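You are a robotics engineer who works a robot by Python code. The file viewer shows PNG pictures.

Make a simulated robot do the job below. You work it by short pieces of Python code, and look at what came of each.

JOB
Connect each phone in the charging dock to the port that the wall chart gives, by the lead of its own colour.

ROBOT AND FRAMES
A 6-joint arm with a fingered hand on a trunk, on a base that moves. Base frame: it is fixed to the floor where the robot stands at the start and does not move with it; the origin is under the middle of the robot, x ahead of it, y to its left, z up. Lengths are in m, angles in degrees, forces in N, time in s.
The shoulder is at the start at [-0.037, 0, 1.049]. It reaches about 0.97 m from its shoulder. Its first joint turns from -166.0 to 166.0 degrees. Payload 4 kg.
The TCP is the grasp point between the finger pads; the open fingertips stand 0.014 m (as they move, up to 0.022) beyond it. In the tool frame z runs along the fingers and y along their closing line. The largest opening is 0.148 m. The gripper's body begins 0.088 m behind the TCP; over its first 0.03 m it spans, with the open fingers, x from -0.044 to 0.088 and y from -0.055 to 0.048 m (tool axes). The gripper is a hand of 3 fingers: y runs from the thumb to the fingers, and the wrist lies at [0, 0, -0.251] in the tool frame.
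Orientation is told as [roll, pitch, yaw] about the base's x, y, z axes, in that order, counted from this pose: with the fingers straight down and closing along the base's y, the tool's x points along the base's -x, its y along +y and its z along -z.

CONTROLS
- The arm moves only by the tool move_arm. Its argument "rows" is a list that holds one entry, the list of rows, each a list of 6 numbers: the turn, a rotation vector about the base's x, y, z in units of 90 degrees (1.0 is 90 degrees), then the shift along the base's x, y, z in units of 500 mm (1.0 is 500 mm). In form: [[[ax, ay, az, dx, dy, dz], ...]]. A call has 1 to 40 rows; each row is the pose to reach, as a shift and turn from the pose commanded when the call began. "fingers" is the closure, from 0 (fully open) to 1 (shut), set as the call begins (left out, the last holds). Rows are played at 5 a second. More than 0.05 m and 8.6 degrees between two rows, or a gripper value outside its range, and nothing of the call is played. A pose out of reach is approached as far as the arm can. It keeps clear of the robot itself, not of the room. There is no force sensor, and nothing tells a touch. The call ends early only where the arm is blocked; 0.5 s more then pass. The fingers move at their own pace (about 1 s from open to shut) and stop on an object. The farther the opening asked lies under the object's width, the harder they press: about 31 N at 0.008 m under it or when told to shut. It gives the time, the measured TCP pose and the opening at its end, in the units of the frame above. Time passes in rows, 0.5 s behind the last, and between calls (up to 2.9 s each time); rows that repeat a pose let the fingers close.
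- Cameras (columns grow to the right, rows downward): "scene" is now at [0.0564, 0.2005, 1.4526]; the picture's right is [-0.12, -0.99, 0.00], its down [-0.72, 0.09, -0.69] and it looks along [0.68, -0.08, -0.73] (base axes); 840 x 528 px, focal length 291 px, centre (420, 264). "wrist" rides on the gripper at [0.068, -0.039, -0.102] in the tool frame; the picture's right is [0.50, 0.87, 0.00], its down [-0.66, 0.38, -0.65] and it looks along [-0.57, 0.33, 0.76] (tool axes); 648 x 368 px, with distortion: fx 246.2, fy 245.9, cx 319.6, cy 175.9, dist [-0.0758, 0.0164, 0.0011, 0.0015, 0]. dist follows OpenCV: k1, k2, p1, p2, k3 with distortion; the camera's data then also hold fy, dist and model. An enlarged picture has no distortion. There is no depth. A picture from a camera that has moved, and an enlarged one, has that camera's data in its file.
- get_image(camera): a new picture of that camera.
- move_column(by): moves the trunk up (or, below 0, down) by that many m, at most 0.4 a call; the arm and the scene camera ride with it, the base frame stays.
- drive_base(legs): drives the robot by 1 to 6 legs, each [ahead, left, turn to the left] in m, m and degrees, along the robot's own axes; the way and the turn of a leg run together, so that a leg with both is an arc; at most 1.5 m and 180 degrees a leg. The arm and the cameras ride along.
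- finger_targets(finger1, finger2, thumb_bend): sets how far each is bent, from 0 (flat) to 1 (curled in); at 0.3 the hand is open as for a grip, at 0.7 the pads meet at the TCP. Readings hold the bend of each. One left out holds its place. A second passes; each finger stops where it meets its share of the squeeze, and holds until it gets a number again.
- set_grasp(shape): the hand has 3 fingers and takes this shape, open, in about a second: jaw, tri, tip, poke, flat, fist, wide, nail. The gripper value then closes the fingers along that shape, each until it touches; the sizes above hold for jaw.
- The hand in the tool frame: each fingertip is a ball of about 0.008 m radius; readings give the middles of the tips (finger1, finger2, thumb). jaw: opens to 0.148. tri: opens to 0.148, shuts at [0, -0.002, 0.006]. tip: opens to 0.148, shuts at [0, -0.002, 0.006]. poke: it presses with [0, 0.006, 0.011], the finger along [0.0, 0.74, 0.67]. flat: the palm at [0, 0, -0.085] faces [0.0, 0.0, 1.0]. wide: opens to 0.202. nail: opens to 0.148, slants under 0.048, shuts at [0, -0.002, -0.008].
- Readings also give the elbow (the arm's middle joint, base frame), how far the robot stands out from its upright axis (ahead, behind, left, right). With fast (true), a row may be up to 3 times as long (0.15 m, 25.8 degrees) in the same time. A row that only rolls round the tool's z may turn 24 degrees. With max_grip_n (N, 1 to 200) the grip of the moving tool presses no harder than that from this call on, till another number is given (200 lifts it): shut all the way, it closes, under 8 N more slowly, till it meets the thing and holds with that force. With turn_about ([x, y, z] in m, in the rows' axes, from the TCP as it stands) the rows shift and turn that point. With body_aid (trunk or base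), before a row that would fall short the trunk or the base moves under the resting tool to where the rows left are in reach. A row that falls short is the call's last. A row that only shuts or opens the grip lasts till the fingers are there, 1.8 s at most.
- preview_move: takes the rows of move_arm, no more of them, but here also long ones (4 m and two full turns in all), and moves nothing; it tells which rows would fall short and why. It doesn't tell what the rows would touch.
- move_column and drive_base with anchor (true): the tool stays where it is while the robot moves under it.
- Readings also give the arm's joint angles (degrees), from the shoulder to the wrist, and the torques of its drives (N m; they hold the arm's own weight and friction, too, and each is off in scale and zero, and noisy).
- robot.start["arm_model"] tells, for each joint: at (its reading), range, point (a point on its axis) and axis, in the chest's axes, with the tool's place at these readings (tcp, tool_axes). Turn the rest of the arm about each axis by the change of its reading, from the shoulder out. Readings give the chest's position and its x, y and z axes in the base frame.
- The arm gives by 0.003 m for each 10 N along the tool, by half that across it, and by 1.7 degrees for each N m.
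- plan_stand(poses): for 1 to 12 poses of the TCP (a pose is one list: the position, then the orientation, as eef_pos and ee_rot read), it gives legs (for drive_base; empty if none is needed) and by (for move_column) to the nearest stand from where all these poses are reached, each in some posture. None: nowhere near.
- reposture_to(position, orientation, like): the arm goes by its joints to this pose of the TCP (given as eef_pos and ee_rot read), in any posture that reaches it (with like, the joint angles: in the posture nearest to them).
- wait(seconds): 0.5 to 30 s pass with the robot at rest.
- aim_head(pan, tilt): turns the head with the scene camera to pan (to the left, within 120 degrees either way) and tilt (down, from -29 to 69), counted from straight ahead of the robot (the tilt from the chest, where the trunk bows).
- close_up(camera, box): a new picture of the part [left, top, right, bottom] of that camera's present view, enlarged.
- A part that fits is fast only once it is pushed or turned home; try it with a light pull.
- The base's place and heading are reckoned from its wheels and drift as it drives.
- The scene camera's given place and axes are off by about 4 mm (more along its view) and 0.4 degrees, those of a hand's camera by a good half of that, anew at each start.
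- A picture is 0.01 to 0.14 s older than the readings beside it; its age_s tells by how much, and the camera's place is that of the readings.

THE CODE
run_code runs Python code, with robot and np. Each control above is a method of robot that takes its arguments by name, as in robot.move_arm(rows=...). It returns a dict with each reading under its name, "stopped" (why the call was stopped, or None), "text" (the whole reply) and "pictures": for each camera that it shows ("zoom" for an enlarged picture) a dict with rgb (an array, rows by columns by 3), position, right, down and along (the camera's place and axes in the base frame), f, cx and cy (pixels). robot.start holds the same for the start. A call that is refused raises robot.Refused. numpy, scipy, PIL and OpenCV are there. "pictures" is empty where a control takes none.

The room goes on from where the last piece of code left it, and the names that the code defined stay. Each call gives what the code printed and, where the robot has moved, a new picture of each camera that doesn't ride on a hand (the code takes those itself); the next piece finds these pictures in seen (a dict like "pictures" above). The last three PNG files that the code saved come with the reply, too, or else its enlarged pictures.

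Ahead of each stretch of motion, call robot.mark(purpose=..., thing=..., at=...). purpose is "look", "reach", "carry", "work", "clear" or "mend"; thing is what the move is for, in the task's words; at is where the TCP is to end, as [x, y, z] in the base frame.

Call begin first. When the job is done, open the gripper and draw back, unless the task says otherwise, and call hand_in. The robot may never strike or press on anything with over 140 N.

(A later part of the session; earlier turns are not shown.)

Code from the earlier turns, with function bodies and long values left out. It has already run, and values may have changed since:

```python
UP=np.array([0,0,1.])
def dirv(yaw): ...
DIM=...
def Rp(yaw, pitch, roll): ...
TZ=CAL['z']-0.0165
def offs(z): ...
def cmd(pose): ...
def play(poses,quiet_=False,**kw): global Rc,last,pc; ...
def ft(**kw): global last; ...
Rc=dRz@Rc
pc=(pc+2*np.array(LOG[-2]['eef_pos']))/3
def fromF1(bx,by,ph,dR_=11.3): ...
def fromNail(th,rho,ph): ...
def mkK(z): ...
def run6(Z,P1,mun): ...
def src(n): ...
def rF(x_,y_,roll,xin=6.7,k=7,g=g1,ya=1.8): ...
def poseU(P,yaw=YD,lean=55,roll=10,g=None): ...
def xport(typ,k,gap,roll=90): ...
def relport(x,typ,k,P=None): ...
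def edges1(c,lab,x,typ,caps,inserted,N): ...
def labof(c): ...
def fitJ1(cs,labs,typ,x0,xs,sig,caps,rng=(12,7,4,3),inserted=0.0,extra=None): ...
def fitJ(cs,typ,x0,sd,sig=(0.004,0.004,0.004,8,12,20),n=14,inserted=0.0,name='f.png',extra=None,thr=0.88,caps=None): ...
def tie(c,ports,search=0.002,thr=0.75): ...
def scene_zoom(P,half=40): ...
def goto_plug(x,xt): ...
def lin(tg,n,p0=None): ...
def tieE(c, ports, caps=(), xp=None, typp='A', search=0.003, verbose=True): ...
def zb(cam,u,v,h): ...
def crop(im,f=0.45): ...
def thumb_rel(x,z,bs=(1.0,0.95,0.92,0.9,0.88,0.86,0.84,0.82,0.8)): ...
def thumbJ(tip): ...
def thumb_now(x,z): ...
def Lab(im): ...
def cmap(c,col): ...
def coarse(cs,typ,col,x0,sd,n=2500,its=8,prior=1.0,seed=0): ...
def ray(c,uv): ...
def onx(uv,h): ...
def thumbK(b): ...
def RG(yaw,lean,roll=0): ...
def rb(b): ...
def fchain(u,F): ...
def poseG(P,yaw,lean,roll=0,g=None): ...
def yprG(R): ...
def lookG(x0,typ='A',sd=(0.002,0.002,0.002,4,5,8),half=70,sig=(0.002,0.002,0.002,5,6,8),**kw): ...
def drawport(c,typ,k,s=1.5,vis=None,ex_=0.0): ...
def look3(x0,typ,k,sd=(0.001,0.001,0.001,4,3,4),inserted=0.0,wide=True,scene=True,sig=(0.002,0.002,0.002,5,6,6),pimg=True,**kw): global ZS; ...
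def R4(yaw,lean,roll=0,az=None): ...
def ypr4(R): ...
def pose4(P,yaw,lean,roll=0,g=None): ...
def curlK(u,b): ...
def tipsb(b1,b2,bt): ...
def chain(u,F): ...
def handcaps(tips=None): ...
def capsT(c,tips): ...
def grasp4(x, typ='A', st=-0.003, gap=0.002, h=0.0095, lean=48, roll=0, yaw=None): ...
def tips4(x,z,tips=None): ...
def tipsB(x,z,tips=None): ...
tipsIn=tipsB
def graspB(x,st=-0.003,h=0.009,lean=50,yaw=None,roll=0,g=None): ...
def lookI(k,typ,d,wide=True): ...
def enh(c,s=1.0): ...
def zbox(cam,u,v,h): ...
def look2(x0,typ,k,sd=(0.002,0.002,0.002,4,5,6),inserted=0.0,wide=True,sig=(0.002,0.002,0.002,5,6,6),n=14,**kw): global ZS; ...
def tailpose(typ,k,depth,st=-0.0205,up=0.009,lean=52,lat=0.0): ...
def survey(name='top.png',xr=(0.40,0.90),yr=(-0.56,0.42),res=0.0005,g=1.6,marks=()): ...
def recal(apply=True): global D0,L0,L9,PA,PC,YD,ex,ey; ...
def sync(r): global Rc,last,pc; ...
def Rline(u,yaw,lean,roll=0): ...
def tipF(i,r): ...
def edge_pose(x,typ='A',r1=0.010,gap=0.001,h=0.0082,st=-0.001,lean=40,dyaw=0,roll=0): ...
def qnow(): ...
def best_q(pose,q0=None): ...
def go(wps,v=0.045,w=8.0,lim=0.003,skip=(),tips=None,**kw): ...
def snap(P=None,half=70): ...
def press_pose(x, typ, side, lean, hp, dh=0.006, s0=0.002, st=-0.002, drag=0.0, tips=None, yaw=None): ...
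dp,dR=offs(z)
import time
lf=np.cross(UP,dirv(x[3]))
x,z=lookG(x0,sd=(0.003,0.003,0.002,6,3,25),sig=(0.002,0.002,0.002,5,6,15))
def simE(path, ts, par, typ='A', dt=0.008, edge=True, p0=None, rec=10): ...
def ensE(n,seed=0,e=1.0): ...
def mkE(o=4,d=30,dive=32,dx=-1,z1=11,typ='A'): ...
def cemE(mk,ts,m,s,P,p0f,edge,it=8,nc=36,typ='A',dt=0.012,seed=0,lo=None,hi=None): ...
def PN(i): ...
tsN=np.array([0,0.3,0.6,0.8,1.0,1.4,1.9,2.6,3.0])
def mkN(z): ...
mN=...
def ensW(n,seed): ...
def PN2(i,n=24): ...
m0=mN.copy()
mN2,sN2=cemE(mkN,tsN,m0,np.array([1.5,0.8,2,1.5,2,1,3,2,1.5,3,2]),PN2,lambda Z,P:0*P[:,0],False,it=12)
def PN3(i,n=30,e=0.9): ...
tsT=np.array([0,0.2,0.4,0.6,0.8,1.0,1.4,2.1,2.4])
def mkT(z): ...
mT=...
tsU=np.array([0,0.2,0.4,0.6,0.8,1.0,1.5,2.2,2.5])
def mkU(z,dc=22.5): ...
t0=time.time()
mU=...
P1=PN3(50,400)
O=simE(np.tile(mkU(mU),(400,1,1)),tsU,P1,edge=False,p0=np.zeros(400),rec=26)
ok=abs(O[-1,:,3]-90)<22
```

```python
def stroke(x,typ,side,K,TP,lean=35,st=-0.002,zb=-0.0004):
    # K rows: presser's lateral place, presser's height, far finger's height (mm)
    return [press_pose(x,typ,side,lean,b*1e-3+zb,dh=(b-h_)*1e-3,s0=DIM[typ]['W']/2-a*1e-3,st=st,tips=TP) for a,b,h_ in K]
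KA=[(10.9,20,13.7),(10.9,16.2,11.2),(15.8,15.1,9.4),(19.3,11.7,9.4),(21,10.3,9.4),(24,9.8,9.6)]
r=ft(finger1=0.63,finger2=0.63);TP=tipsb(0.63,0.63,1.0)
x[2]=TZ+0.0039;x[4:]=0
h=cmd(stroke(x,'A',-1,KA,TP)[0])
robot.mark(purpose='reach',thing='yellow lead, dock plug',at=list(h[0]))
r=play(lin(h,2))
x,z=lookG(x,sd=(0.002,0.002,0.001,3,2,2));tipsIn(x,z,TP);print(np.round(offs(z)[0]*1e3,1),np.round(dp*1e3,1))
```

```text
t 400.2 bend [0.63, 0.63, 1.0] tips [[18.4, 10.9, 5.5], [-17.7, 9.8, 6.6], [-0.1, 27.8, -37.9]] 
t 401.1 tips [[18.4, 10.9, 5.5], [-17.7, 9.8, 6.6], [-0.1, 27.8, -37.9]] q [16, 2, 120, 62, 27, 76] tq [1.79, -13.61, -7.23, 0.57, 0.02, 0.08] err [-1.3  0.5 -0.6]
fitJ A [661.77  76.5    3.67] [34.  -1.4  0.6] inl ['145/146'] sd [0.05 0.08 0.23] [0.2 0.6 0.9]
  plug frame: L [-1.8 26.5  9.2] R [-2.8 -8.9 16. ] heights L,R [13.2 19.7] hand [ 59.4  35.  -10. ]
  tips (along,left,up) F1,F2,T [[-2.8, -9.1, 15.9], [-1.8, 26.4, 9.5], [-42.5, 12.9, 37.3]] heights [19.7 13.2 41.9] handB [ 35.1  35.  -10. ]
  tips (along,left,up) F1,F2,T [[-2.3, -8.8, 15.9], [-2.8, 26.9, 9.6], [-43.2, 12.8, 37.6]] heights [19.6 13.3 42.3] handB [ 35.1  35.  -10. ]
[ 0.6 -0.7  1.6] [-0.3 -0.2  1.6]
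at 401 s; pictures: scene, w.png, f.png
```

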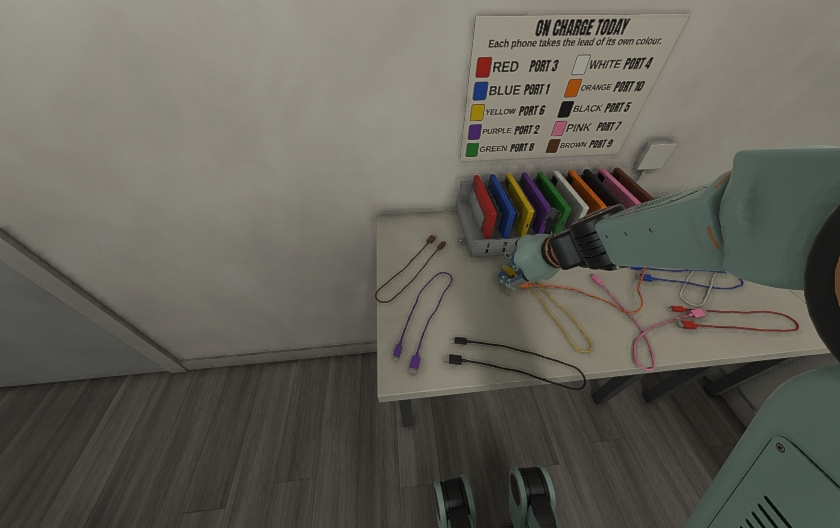

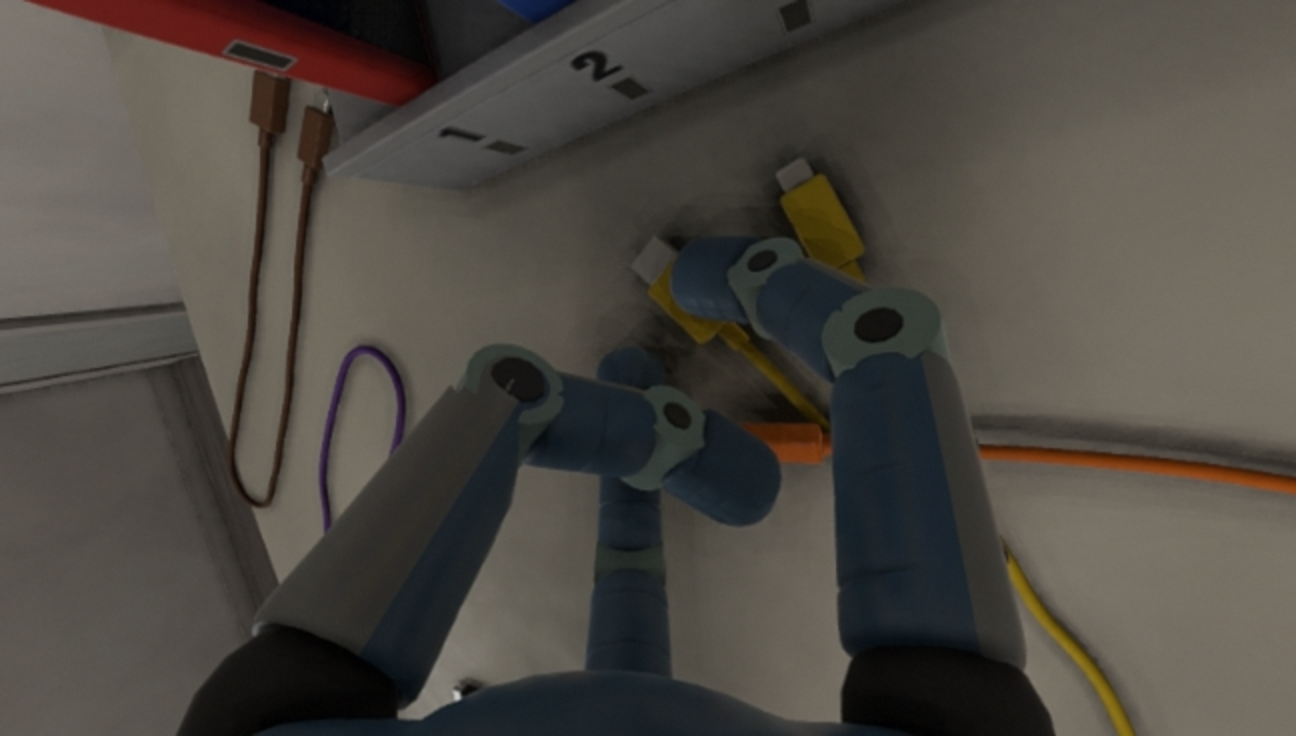

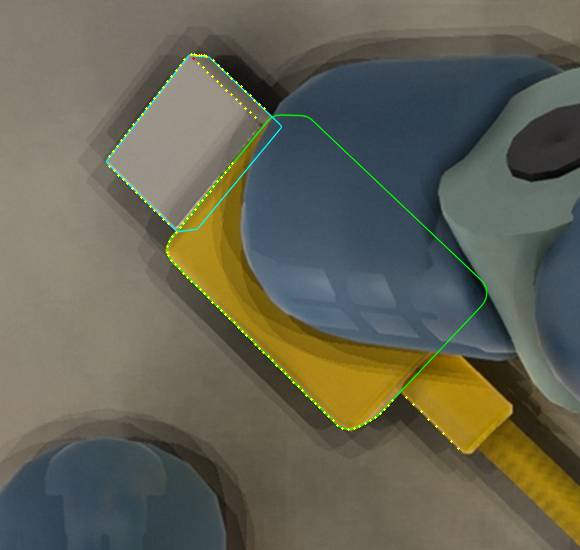

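```python
dp,dR=offs(z);x[2]=TZ+0.0039;x[4:]=0;xs=x.copy()
S_=[cmd(s) for s in stroke(x,'A',-1,KA,TP)]
robot.mark(purpose='work',thing='yellow lead, dock plug',at=list(S_[-1][0]))
r=play(S_[1:])
z=snap(x[:3]-lf*0.008);tipsIn(x,z,TP)
```

```text
t 402.6 tips [[16.6, 9.4, 4.8], [-19.5, 10.4, 5.3], [-0.1, 27.8, -37.9]] q [20, 7, 113, 58, 38, 83] tq [2.24, -14.52, -5.85, 0.36, 0.01, 0.1] err [-0.3  0.5 -1.5]
  tips (along,left,up) F1,F2,T [[-2.1, -24.7, 5.7], [-2.0, 11.7, 5.5], [-42.1, -6.3, 31.7]] heights [ 9.6  9.4 35.6] handB [33.8 35.1 -0.3]
at 403 s; pictures: scene, w.png, z.png
```

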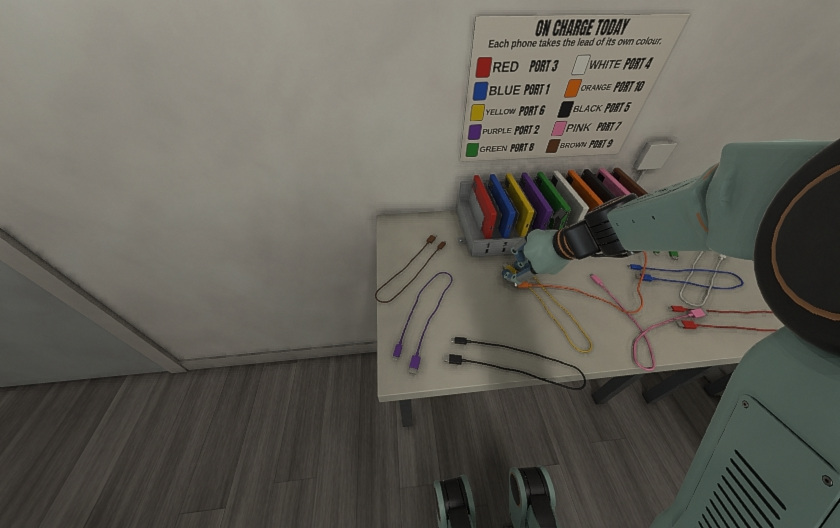

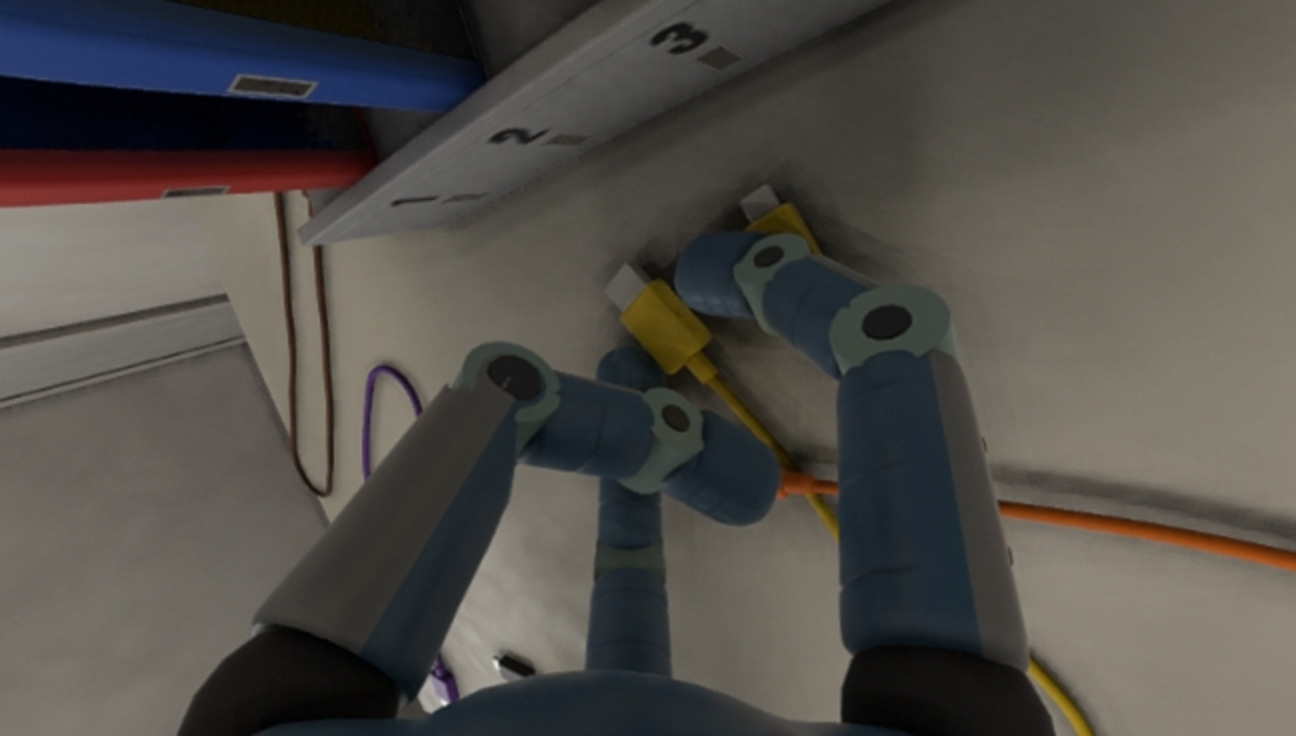

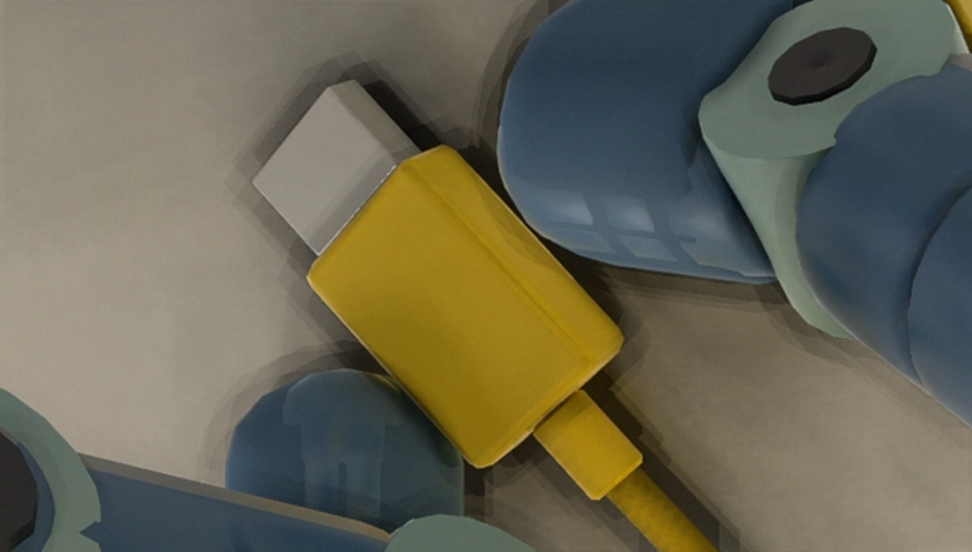

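```python
x0=xs.copy();x0[:3]-=np.cross(UP,dirv(xs[3]))*0.004
x,z=lookG(x0,sd=(0.003,0.003,0.001,6,2,2));print('moved',np.round(Rp(xs[3],0,0).T@(x[:3]-xs[:3])*1e3,1))
def simE(path,ts,par,typ='A',dt=0.008,edge=True,p0=None,rec=10):
    n=len(par);D=DIM[typ];mu,mut,rr,ko,ki,kz,e_x,e_z,e_d,nx,nz,tq,gam,mun,cv,rol=par.T
    a=D['W']*500-rr+1j*(D['T']*500-rr);kc=6.
    def nom(t):
        i=min(np.searchsorted(ts,t,side='right')-1,len(ts)-2);f=min(1,(t-ts[i])/(ts[i+1]-ts[i]));v=path[:,i]*(1-f)+path[:,i+1]*f
        u=np.exp(1j*np.radians(v[:,2]));R=v[:,0]+e_x+1j*(v[:,1]+e_z);return np.stack([R-u*(v[:,3]+e_d),R+0*u],1),u
    B,u0=nom(0);p=p0+1j*D['T']*500;th=np.zeros(n);v=np.zeros((n,7));out=[]
    def box(q):
        c=np.clip(q.real,-a.real,a.real)+1j*np.clip(q.imag,-a.imag,a.imag);d=q-c;L=abs(d);ins=L<1e-6
        dx=abs(q.real)-a.real;dz=abs(q.imag)-a.imag;nn=np.where(ins,np.where(dx>dz,np.sign(q.real),1j*np.sign(q.imag)),d/(L+1e-12));return nn,np.where(ins,np.maximum(dx,dz),L)-rr
    def tab(q):
        if not edge: return 1j+0*q,q.imag
        c=np.maximum(q.real,0)+1j*np.minimum(q.imag,0);d=q-c;L=abs(d);ins=L<1e-6
        return np.where(ins,np.where(-q.real>q.imag,-1,1j),d/(L+1e-12)),np.where(ins,np.maximum(-q.real,q.imag),L)
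    dot=lambda x,y:(x*np.conj(y)).real
    ns=int(ts[-1]/dt+0.5)
    for it in range(ns):
        Nm,u=nom((it+1)*dt);wh=np.angle(u/u0)/dt;u0=u;e=np.exp(1j*th);C=[]
        def add(nr,gap,pt,onp,fj,sg,mu_,k_=kc):
            Jn=np.zeros((n,7));Jt=np.zeros((n,7));t_=1j*nr;bt=np.zeros(n);bn=np.zeros(n)
            for J,d in((Jn,nr),(Jt,t_)):
                if onp: J[:,0]=d.real;J[:,1]=d.imag;J[:,2]=dot(1j*(pt-p),d)
                if fj is not None: J[:,3+2*fj]=sg*d.real;J[:,4+2*fj]=sg*d.imag
            if fj is not None: w_=1j*(pt-B[:,fj])*wh*sg;bt=dot(w_,t_);bn=dot(w_,nr)
            C.append((Jn,Jt,bn,bt,gap,mu_+0*gap,k_+0*gap))
        for cc in(a,-a,np.conj(a),-np.conj(a)):
            q=p+e*cc;nr,L=tab(q);add(nr,L-rr,q-nr*rr,1,None,0,mut,2*kc)
        if edge: nn,L=box((0-p)/e);add(-nn*e,L,0*p,1,None,0,mut,2*kc)
        for j in(0,1):
            nl=u*((1-2*j)*nx-1j*nz)
            for off,rad,m2 in((0*nl,8.,mu),(nl*(1-0.7/abs(nl)),0.7,mun)):
                q=B[:,j]+off;nn,L=box((q-p)/e);add(-nn*e,L-rad,q-nn*e*rad,1,j,-1,m2)
                nr,L=tab(q);add(nr,L-rad,q-nr*rad,0,j,1,m2,2*kc)
        Jn,Jt,bn,bt,gap,m_,k_=[np.stack(c,1) for c in zip(*C)]
        A0=np.zeros((n,7,7));b0=np.zeros((n,7));A0[:,0,0]=A0[:,1,1]=8e-4;A0[:,2,2]=0.02;b0[:,1]=-0.06;b0[:,2]=tq
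        for j in(0,1):
            uj=u*np.exp(1j*np.radians(gam)*(1-2*j));df=(Nm[:,j]-B[:,j])/uj;kx=np.where(df.real*(1-2*j)>0,ko,ki);F=(kx*df.real+1j*kz*df.imag)*uj;b0[:,3+2*j]=F.real;b0[:,4+2*j]=F.imag
            for w_,k2 in((uj,kx),(1j*uj,kz)):
                ww=np.stack([w_.real,w_.imag],1);A0[:,3+2*j:5+2*j,3+2*j:5+2*j]+=ww[:,:,None]*ww[:,None]*(k2*dt+0.02)[:,None,None]
        for _ in range(4):
            vn=np.einsum('ncj,nj->nc',Jn,v)+bn;vt=np.einsum('ncj,nj->nc',Jt,v)+bt;N=np.maximum(-k_*(gap+dt*vn),0);act=N>0
            ct=np.minimum(cv[:,None]*k_/kc,m_*N/(abs(vt)+1e-3))*act;kn=k_*act
            A=A0+(Jn*(kn*dt)[...,None]).transpose(0,2,1)@Jn+(Jt*ct[...,None]).transpose(0,2,1)@Jt
            b=b0-np.einsum('ncj,nc->nj',Jn,kn*(gap+dt*bn))-np.einsum('ncj,nc->nj',Jt,ct*bt)
            Nf=N[:,-8]+N[:,-6]+N[:,-4]+N[:,-2];cr_=np.minimum(cv*rol**2,rol*Nf/(abs(v[:,2]-wh)+1e-3));A[:,2,2]+=cr_;b[:,2]+=cr_*wh
            v=np.linalg.solve(A,b[...,None])[...,0]
        p=p+(v[:,0]+1j*v[:,1])*dt;th=th+v[:,2]*dt;B=B+(v[:,3::2]+1j*v[:,4::2])*dt
        if (it+1)%max(1,ns//rec)==0 or it==ns-1:
            qL,qR=((B-p[:,None])/np.exp(1j*th)[:,None]).T;out.append(np.c_[np.full(n,(it+1)*dt),p.real,p.imag,-np.degrees(th),qL.real,qL.imag,qR.real,qR.imag,B[:,1].real,B[:,1].imag,N[:,-8]+N[:,-6],N[:,-7]+N[:,-5]])
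    return np.array(out)
NM='mu mut r ko ki kz ex ez ed nx nz tq gam mun cv rol'.split()
def ensW(n,seed):
    g=np.random.default_rng(seed);X=g.uniform([0.4,0.2,0,1.0,0.15,0.8,-0.7,-0.7,-0.7,0,6,-0.3,10,0.2,0.2,0],[1.3,1.2,1,4,0.9,3,0.7,0.7,0.7,9,11.5,0.3,32,1.0,1.0,5],(n,16));X[:,2]=np.where(X[:,2]>0.5,1.5,0.3);X[:,15]*=g.random(n)<0.5;return X
PW=ensW(2500,1);n=len(PW);T3=np.array([0,0.25,0.4,0.85,1.3])
run=lambda K,T,P:simE(np.tile(np.array(K,float),(len(P),1,1)),np.array(T),P,edge=False,p0=np.zeros(len(P)),dt=0.0125,rec=13)
O3=run([[6.5,19.3,8.6,30],[6.5,15.2,8.6,30],[6.5,15.2,8.6,30],[12.7,15.2,8.6,30],[12.7,15.2,8.6,30]],T3,PW)
O1=run([[5.6,18.2,13,26.3],[6,15,13,26.3],[6,15,13,26.3],[16.2,15,13,26.3],[16.2,15,13,26.3]],T3,PW)
O4=run([[a,b,np.degrees(np.arcsin((b-h_)/36.4)),36.4] for a,b,h_ in KA+[KA[-1]]],[0,0.2,0.4,0.6,0.8,1.0,1.5],PW)
e3=O3[-1];ok3=(abs(e3[:,3])<3)&(abs(e3[:,1])<0.9)&(e3[:,8]<10.2);e1=O1[-1];ok1=(abs(e1[:,3])<5)&(abs(e1[:,1]-7)<1.5);ok4=abs(O4[-1,:,3])<5
print(ok3.mean(),ok1.mean(),ok4.mean(),(ok3&ok1&ok4).sum());ok=ok3&ok1&ok4;G=PW[ok]
for nm,c in zip(NM,G.T): print(nm,np.round(np.percentile(c,[5,25,50,75,95]),2))
print('max tip',[np.round(np.percentile(O[:,ok,3].max(0),[5,50,95])) for O in(O1,O3,O4)])
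```

```text
fitJ A [664.19  72.97   3.41] [29.1 -1.   0.6] inl ['155/161'] sd [0.06 0.09 0.17] [0.2 0.4 0.7]
  plug frame: L [-3.8 17.1  6.2] R [ -0.3 -18.8   7.8] heights L,R [ 9.9 11. ] hand [58.1 35.1 -0.3]
  tips (along,left,up) F1,F2,T [[-0.3, -18.9, 7.6], [-3.8, 17.0, 6.4], [-41.6, -5.4, 31.2]] heights [11.   9.9 35.3] handB [33.8 35.1 -0.3]
moved [ 0.  -4.3 -0.5]
0.1252 0.3804 0.7352 99
mu [0.46 0.67 0.91 1.09 1.26]
mut [0.26 0.48 0.65 0.86 1.11]
r [0.3 0.3 0.3 1.5 1.5]
ko [1.32 2.04 2.6  3.19 3.76]
ki [0.17 0.2  0.28 0.41 0.6 ]
kz [1.06 1.83 2.3  2.66 2.91]
ex [-0.58 -0.28  0.02  0.27  0.59]
ez [-0.61 -0.38 -0.17  0.12  0.5 ]
ed [-0.62 -0.39 -0.07  0.23  0.58]
nx [4.61 6.04 7.28 8.14 8.78]
nz [ 8.38  9.51 10.22 10.79 11.32]
tq [-0.26 -0.15  0.02  0.19  0.28]
gam [10.43 14.46 19.91 24.68 30.19]
mun [0.24 0.4  0.58 0.77 0.95]
cv [0.25 0.4  0.6  0.76 0.95]
rol [0.   0.   0.11 3.15 4.49]
max tip [array([0., 1., 3.]), array([0., 1., 1.]), array([ 0.,  3., 66.])]
at 403 s; pictures: w.png, f.png
```

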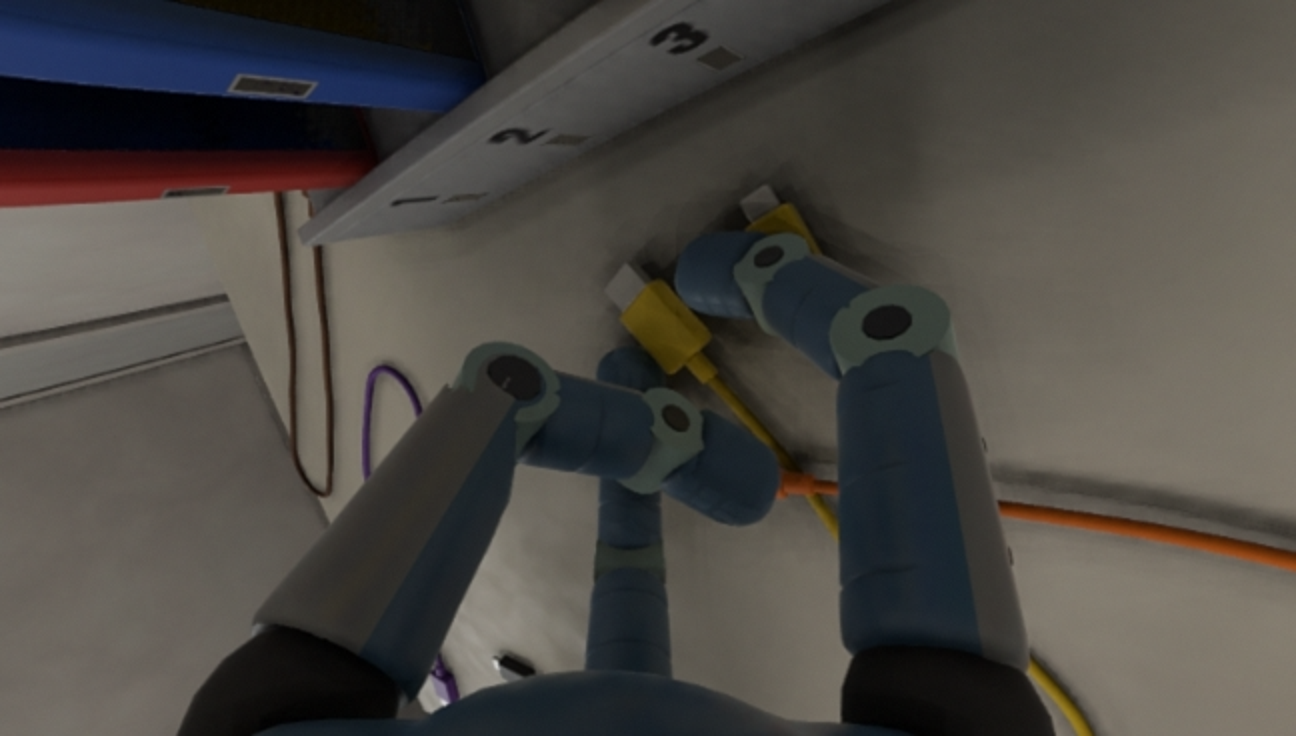

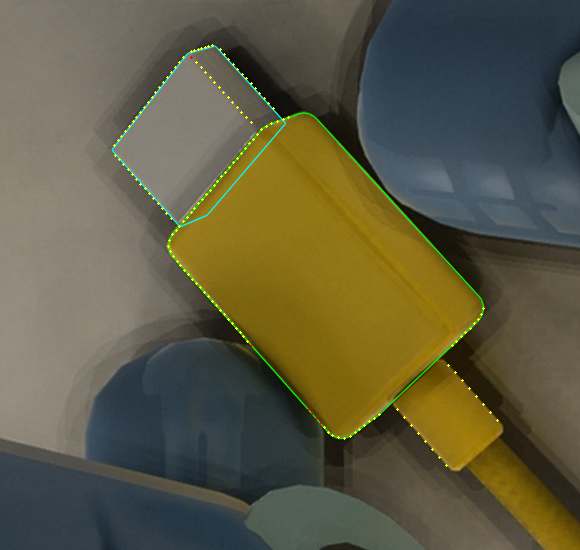

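```python
def PE(i,n=30,e=1.0):
    g=np.random.default_rng(i+17);X=G[g.integers(0,len(G),n)].copy();X[:,6]=g.uniform(-e,e,n);X[:,7]=g.uniform(-0.8,0.8,n);X[:,8]=g.uniform(-0.8,0.8,n);X[:,10]-=0.6;X[:,11]*=0.6
    X[:,13]=np.minimum(X[:,13],X[:,0]);return X
tsE=np.array([0,0.3,0.8,1.3,1.8,2.3,2.8,3.3,3.6,4.3,4.6])
def mkE(z,typ='A'):
    o,d,x1,z1,r1,x2,z2,r2,x3,z3,r3,x4,z4,r4,x5,r5=z;W_=DIM[typ]['W']*1e3;xr=W_-o+7.3;dc=DIM[typ]['T']*1e3+14.6
    return np.array([[xr,9.8,0,W_+15.7],[xr,9.8,0,d],[xr+x1,z1,r1,d],[xr+x2,z2,r2,d],[xr+x2,z2,r2,d],[xr+x3,z3,r3,d],[xr+x4,z4,r4,d],[xr+x5,10,r5,d],[xr+x5,10,r5,d],[xr+x5,10,r5,dc],[xr+x5,10,r5,dc]])
t0=time.time()
mE,sE=cemE(mkE,tsE,np.array([5,30,-0.5,11,17,-1,11.5,32,0,11.5,22,0,11,10,1,0.]),np.array([1,1.5,1,1,4,1.5,1,4,1.5,1,4,1.5,1,4,2,3]),PE,lambda Z,P:7.93-Z[:,0]+P[:,6]*0.8,True,it=12,dt=0.016,lo=[2,26,-6,9,0,-6,9,0,-6,9,0,-6,9,-5,-5,-8],hi=[7,33,6,16,38,6,16,38,6,16,38,6,16,38,10,8]);print(time.time()-t0,np.round(mE,1))
P1=PE(50,300);O=simE(np.tile(mkE(mE),(300,1,1)),tsE,P1,dt=0.016,p0=7.93-mE[0]+P1[:,6]*0.8,rec=24);ok=(abs(O[-1,:,3]-90)<22)&(O[-1,:,2]>4);print(ok.mean(),np.round(P1[~ok].mean(0),2),np.round(P1[ok].mean(0),2));print(np.round(O[:,0],1));print(np.round(O[-1,~ok,2:4]).tolist())
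```

```text
0 mean-cand 0.59 best 0.92 ok 0.77 [ 4.2 28.  -1.5 11.  17.1 -2.1 10.2 37.7  0.7 11.1 21.1 -0.8  9.  10.5 -1.1 -3. ]
1 mean-cand 0.82 best 1.01 ok 0.77 [ 4.7 28.6 -0.4 10.8 15.  -2.9  9.3 33.7 -1.2 10.4 18.8  3.5 11.5 11.2  0.8 -0. ]
2 mean-cand 1.02 best 1.22 ok 0.93 [ 4.7 29.6 -1.  10.9 17.7 -2.2  9.  32.2  0.  11.2 18.9 -0.1 11.8 10.5  1.6 -7.3]
3 mean-cand 0.88 best 1.05 ok 0.80 [ 4.5 29.   0.8 10.3 17.8 -1.9  9.6 33.9  1.4 11.4 19.  -1.2  9.7  6.9 -5.  -1. ]
4 mean-cand 1.03 best 1.06 ok 0.77 [ 4.4 30.   0.5 10.3 21.6 -3.1  9.  31.5 -0.5 11.  21.5  3.9 11.1  7.8 -2.3 -4.2]
5 mean-cand 0.89 best 1.04 ok 0.77 [ 4.2 28.9  0.2 10.5 20.  -3.4 10.2 33.3 -0.3 10.7 23.2  1.4 10.7  4.2 -3.  -1.9]
6 mean-cand 0.77 best 1.05 ok 0.80 [ 5.  28.8 -0.2 11.8 24.2 -3.5  9.8 35.6 -1.6 11.7 23.2  5.  10.1  9.5 -4.3 -3.1]
7 mean-cand 1.02 best 1.19 ok 0.90 [ 5.  28.3 -0.2 12.6 22.5 -3.3 10.2 33.1 -0.7 11.1 23.4  0.2 10.1 12.5 -2.8  0. ]
8 mean-cand 0.99 best 1.11 ok 0.87 [ 5.2 28.9  1.  12.  23.4 -3.3  9.6 35.3  0.2 11.1 23.2  5.6 10.  11.4 -5.  -1.9]
9 mean-cand 1.02 best 1.13 ok 0.87 [ 4.9 29.2 -0.  13.8 17.9 -3.3  9.6 34.8 -2.4 11.  21.2  4.6  9.8 13.1 -2.3 -1.3]
10 mean-cand 1.14 best 1.14 ok 0.87 [ 5.1 29.  -0.1 11.7 20.  -3.3  9.5 34.8 -0.8 11.1 21.9  3.3 10.4 11.2 -4.3 -1. ]
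11 mean-cand 1.00 best 1.12 ok 0.87 [ 5.1 29.   0.6 11.5 24.2 -3.6  9.4 33.1 -0.9 11.2 21.9  4.9 10.7 13.2 -3.8 -3. ]
70.64004755020142 [ 5.  28.7  0.2 11.8 20.  -3.4  9.2 33.3 -1.3 11.2 21.8  3.5 10.7 13.1 -3.9 -1.2]
0.9066666666666666 [ 0.94  0.8   0.43  1.96  0.33  2.16 -0.14 -0.12  0.09  7.98  9.41  0.01 20.34  0.6   0.7   2.12] [ 0.87  0.64  0.67  2.59  0.32  2.18  0.06 -0.02 -0.01  6.94  9.52  0.01 20.11  0.52  0.58  1.43]
[[  0.2   4.1   4.6  -4.5 -15.2   6.2  15.5   4.7  19.1  10.5   2.3   0. ]
 [  0.4   4.8   4.4  -6.9 -15.1   6.1  15.3   4.8  19.4  11.    4.4   0. ]
 [  0.6   5.    4.1  -5.8 -15.2   4.1  15.1   6.1  19.4  11.7   4.2   0. ]
 [  0.8   5.2   4.1  -3.  -15.8   0.6  14.5   7.7  19.2  12.5   0.7   6.8]
 [  1.    4.7   3.9  -1.  -15.8  -2.8  13.8   8.5  18.3  12.6   0.5   8. ]
 [  1.2   4.1   3.8  -0.  -15.7  -6.4  13.1   8.9  17.2  12.7   0.    9. ]
 [  1.3   3.8   3.7   0.  -15.5  -9.   12.6   9.   16.4  12.7   0.    9.4]
 [  1.5   3.5   3.8  -0.  -15.3  -9.4  12.9   8.9  16.4  12.7   0.    9.5]
 [  1.7   3.3   3.8  -0.2 -15.   -9.7  13.1   8.8  16.3  12.6   0.    9.5]
 [  1.9   3.1   3.9  -0.1 -14.7  -9.3  13.8   8.7  16.8  12.6   0.    8.5]
 [  2.1   3.1   4.5   2.  -14.2  -8.4  14.1   8.5  17.5  12.5   1.2   6.1]
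 [  2.3   3.6   6.    9.  -13.6  -8.6  13.5   8.7  18.4  12.5   3.1   3.3]
 [  2.5   4.5   6.4  13.3 -13.4  -9.   13.3   9.1  19.6  12.2   2.6   5.7]
 [  2.7   5.7   6.9  17.3 -13.4  -9.3  13.2   9.5  21.1  12.    1.4   9. ]
 [  2.9   6.3   7.7  22.5 -13.2  -9.5  13.    9.6  22.1  11.6   1.4   6.2]
 [  3.1   4.3   9.2  34.6 -11.9 -10.1  11.7  10.3  19.8  11.    3.    0. ]
 [  3.3   1.4  10.1  45.2 -10.9 -10.9  10.6  11.   16.7  10.4   2.3   0. ]
 [  3.5   0.8  10.3  50.4  -9.9 -11.4   9.6  11.5  15.7  10.3   1.4   0. ]
 [  3.6   2.    8.7  62.2  -8.6 -12.8   4.6  12.2  14.9  10.3   0.    0. ]
 [  3.8   2.5   8.7  65.4  -7.4 -12.1   3.7  11.9  14.9  10.3   0.    0. ]
 [  4.    3.    8.7  71.   -6.  -11.8   2.4  11.8  14.9  10.3   0.7   0. ]
 [  4.2   3.5   8.7  76.7  -4.8 -11.6   1.1  11.6  15.1  10.3   1.8   0. ]
 [  4.4   3.9   8.6  80.9  -3.8 -11.6   0.1  11.6  15.3  10.3   2.    0. ]
 [  4.6   3.9   8.7  82.2  -3.4 -11.6  -0.1  11.6  15.4  10.3   1.9   0. ]]
[[16.0, 68.0], [8.0, 55.0], [12.0, 1.0], [17.0, 64.0], [12.0, 2.0], [14.0, 66.0], [7.0, 27.0], [7.0, 3.0], [12.0, 0.0], [12.0, 2.0], [7.0, 24.0], [14.0, 17.0], [11.0, 2.0], [7.0, 28.0], [11.0, 4.0], [9.0, 67.0], [17.0, 63.0], [8.0, 2.0], [19.0, 39.0], [15.0, 67.0], [11.0, 58.0], [12.0, 2.0], [12.0, 66.0], [11.0, 2.0], [14.0, 68.0], [6.0, -26.0], [15.0, 15.0], [11.0, 2.0]]
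at 403 s; pictures: none, as the robot has not moved
```

```python
def nail_pose(x,typ,side,lat,h,roll,TP,lean=35,st=-0.004,zb=-0.0004):
    # side +1: finger 2 (left) is the low, lifting finger; its ball at lateral lat (mm, toward its own side), height h
    F1,F2=TP[0],TP[1];R=Rline(F1-F2,x[3],lean,-side*roll);a=dirv(x[3]);P=x[:3]+a*st+np.cross(UP,a)*side*lat*1e-3;P[2]=TZ+h*1e-3+zb
    return P-R@(F2 if side>0 else F1),R
x[2]=TZ+0.0039;x[4:]=0;xs=x.copy();dp,dR=np.array([0.0002,-0.0005,0.0020]),dR
h=cmd(nail_pose(x,'A',1,19.3,8.2,13,TP))
robot.mark(purpose='reach',thing='yellow lead, dock plug',at=list(h[0]))
r=play(lin((h[0]+UP*0.002,h[1]),2)+[h])
x,z=lookG(x,sd=(0.002,0.002,0.001,4,2,2));tipsIn(x,z,TP)
```

```text
t 404.1 tips [[17.7, 10.8, 6.0], [-18.1, 10.5, 5.7], [-0.7, 27.7, -39.6]] q [14, 1, 122, 64, 19, 78] tq [1.55, -13.04, -6.82, 0.25, 0.0, 0.16] err [-0.6  0.1 -0.7]
fitJ A [664.41  72.13   3.83] [27.6 -1.4  0.7] inl ['169/172'] sd [0.03 0.08 0.2 ] [0.2 0.5 0.8]
  plug frame: L [-4.4 20.3  4.5] R [ -3.7 -14.6  12.6] heights L,R [ 8.7 16.3] hand [ 53.5  34.8 -13. ]
  tips (along,left,up) F1,F2,T [[-3.7, -14.7, 12.4], [-4.4, 20.2, 4.7], [-44.8, 8.3, 34.3]] heights [16.3  8.7 39.2] handB [ 29.2  34.8 -13. ]
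  tips (along,left,up) F1,F2,T [[-3.6, -15.1, 12.8], [-4.4, 20.3, 4.7], [-44.6, 7.4, 33.4]] heights [16.7  8.6 38.3] handB [ 29.2  34.8 -13. ]
at 404 s; pictures: scene, w.png, f.png
```

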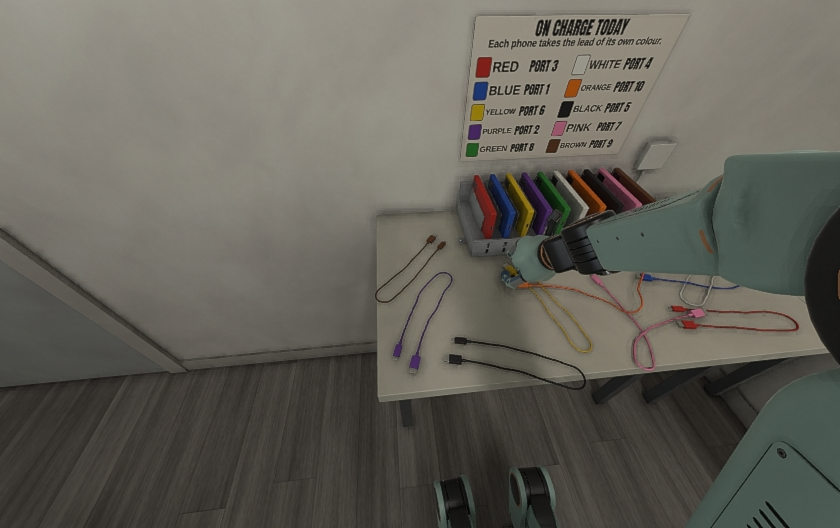

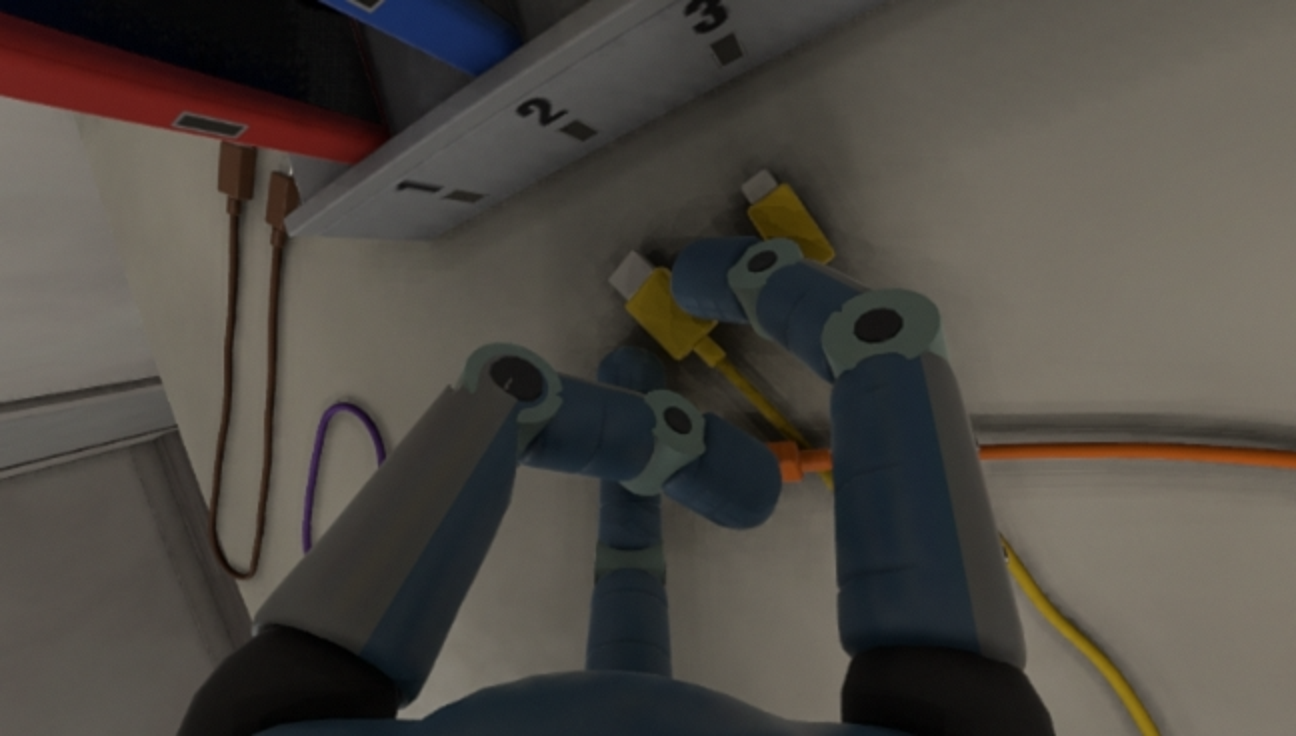

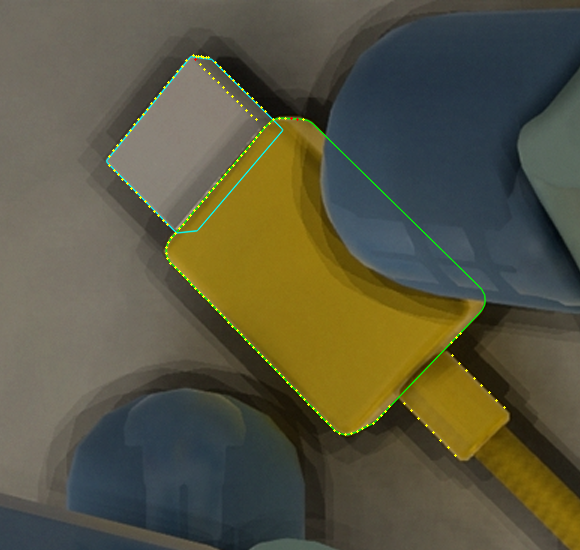

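```python
r=play([(pc-UP*0.001,Rc)])
r=ft(finger2=0.70)
x,z=lookG(x,sd=(0.003,0.003,0.001,8,3,8))
```

```text
t 404.8 tips [[17.7, 10.8, 6.0], [-16.9, 9.2, 4.9], [-0.5, 27.4, -38.4]] q [14, 2, 122, 64, 19, 77] tq [1.53, -12.46, -6.08, 0.24, -0.08, 0.03] err [-0.5 -0.2 -1.2]
t 406.1 bend [0.63, 0.67, 1.0] tips [[17.7, 10.8, 6.0], [-11.1, 9.8, 6.4], [-0.5, 27.4, -38.4]] 
fitJ A [665.67  69.44   3.76] [24.9 -1.5  0.8] inl ['141/143'] sd [0.03 0.08 0.22] [0.1 0.5 0.8]
  plug frame: L [-3.7 16.2  4.1] R [ -2.8 -11.9  10.7] heights L,R [ 8.2 14.4] hand [ 53.5  34.9 -12.9]
  tips (along,left,up) F1,F2,T [[-2.8, -12.0, 10.6], [-3.7, 16.1, 4.4], [-44.1, 8.7, 31.7]] heights [14.4  8.2 36.6] handB [ 29.2  34.9 -12.9]
at 406 s; pictures: scene, w.png, f.png
```

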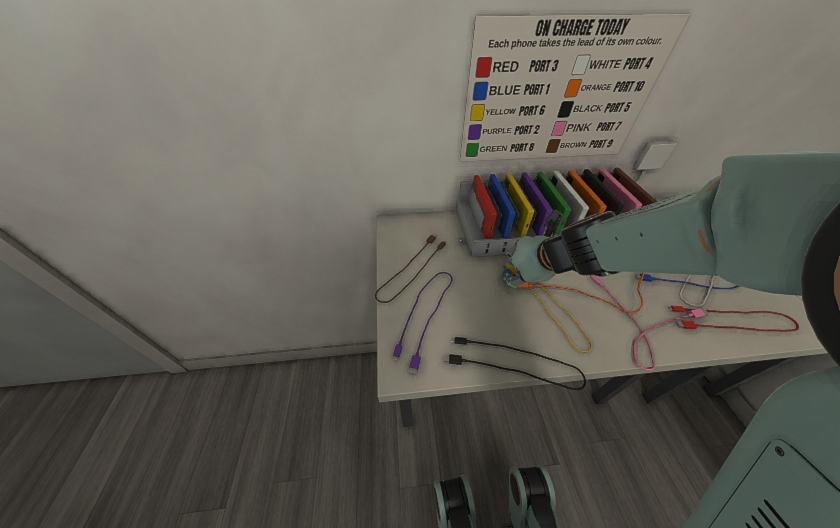

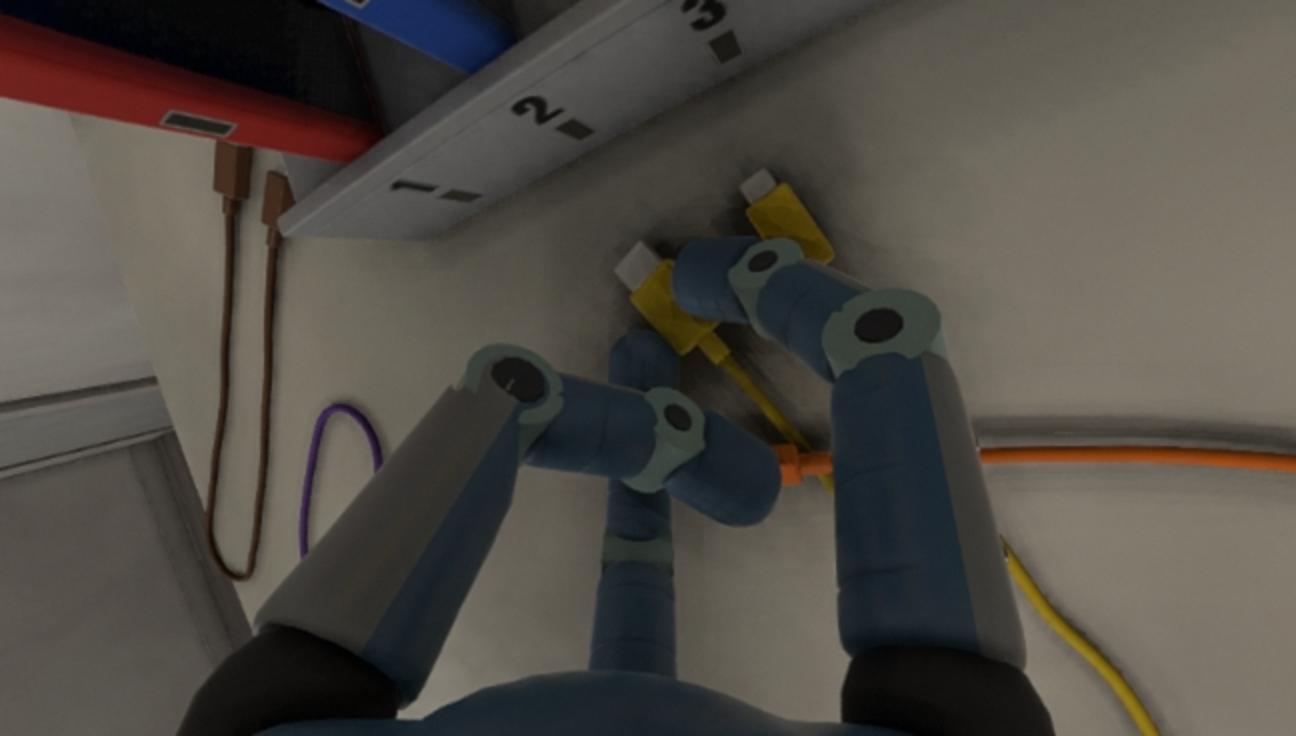

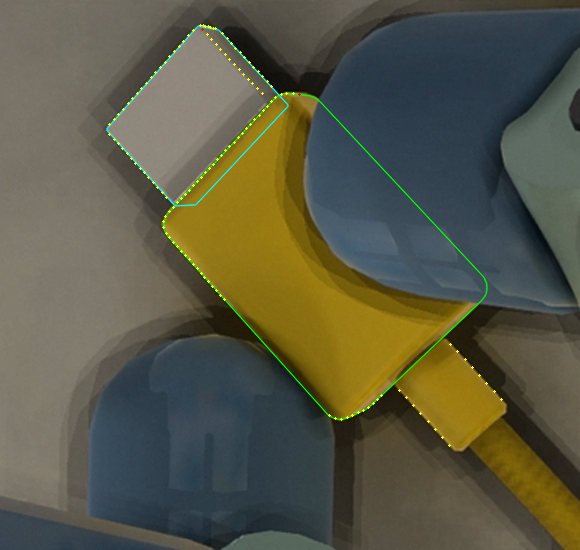

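```python
last=robot.wait(seconds=0.8);print(last['bend'],last['fingertips'])
x,z=lookG(x,sd=(0.002,0.002,0.001,5,3,8))
```

```text
[0.63, 0.67, 1.0] [[0.0177, 0.0108, 0.006], [-0.0101, 0.0092, 0.0056], [-0.0003, 0.029, -0.0388]]
fitJ A [665.88  69.25   3.83] [24.4 -1.5  0.8] inl ['140/142'] sd [0.03 0.08 0.22] [0.1 0.5 0.8]
  plug frame: L [-3.9 15.7  5.3] R [ -2.9 -11.6  10.7] heights L,R [ 9.4 14.4] hand [ 53.5  34.9 -12.9]
  tips (along,left,up) F1,F2,T [[-2.9, -11.8, 10.5], [-3.9, 15.6, 5.5], [-45.8, 8.3, 31.1]] heights [14.4  9.4 36.1] handB [ 29.1  34.9 -12.9]
at 407 s; pictures: scene, w.png, f.png
```

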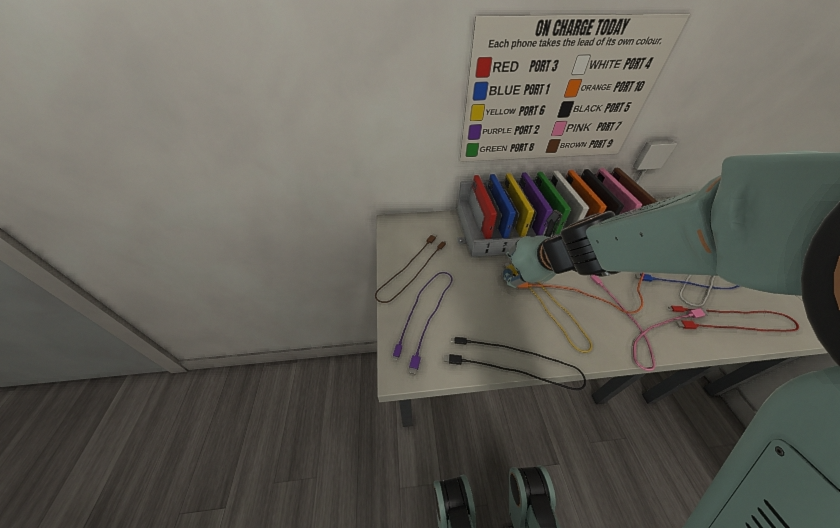

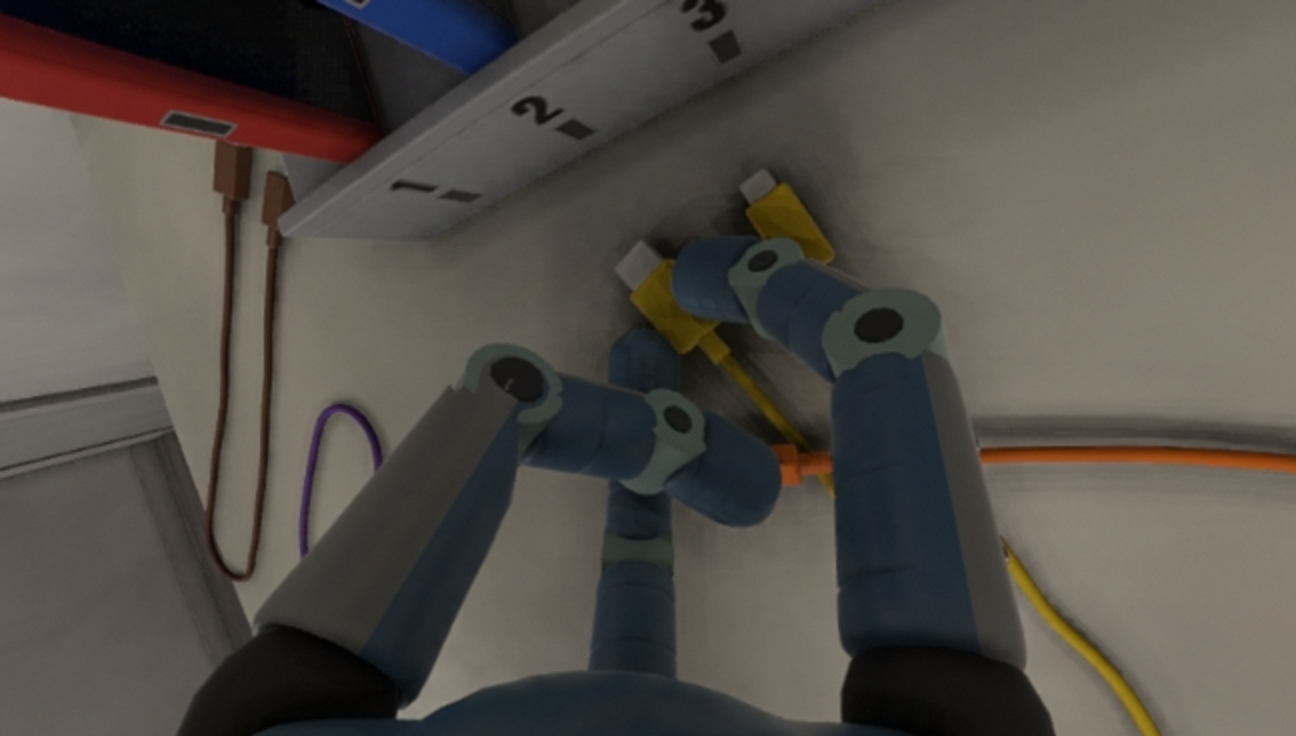

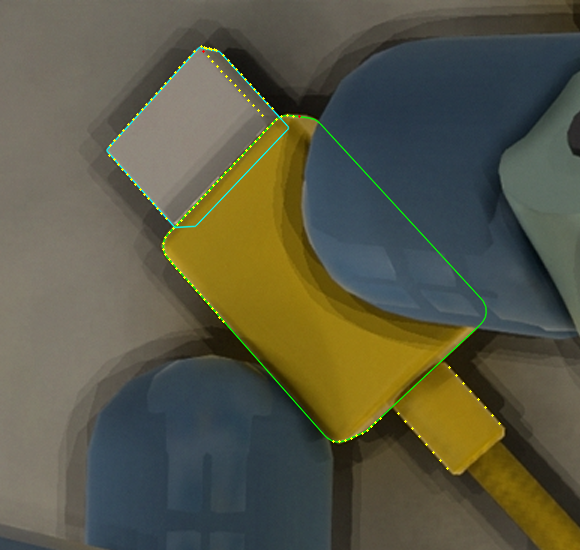

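```python
lf=np.cross(UP,dirv(x[3]));p0_=pc.copy();xs=x.copy()
robot.mark(purpose='work',thing='yellow lead, dock plug',at=list(pc+UP*0.007))
r=play([(p0_+UP*b*1e-3-lf*a*1e-3,Rc) for a,b in((0.5,2),(1.2,4.5),(2.2,7))])
x,z=lookG(x,sd=(0.002,0.002,0.002,5,3,15),sig=(0.002,0.002,0.002,5,6,15))
```

```text
t 407.8 tips [[17.7, 10.8, 6.0], [-10.1, 9.2, 5.6], [0.5, 27.7, -37.4]] q [14, 1, 121, 62, 20, 80] tq [1.17, -13.39, -6.77, 0.44, -0.14, 0.07] err [-0.   0.1 -0.2]
fitJ A [666.3   68.15   3.68] [23.3 -1.3  0.7] inl ['137/138'] sd [0.03 0.09 0.24] [0.2 0.5 0.9]
  plug frame: L [-4.8 14.  13. ] R [ -3.2 -13.3  18.4] heights L,R [17. 22.] hand [ 53.5  34.9 -12.9]
  tips (along,left,up) F1,F2,T [[-3.2, -13.5, 18.2], [-4.8, 13.8, 13.2], [-44.4, 4.9, 38.7]] heights [22.  17.  43.4] handB [ 29.2  34.9 -12.9]
at 408 s; pictures: scene, w.png, f.png
```

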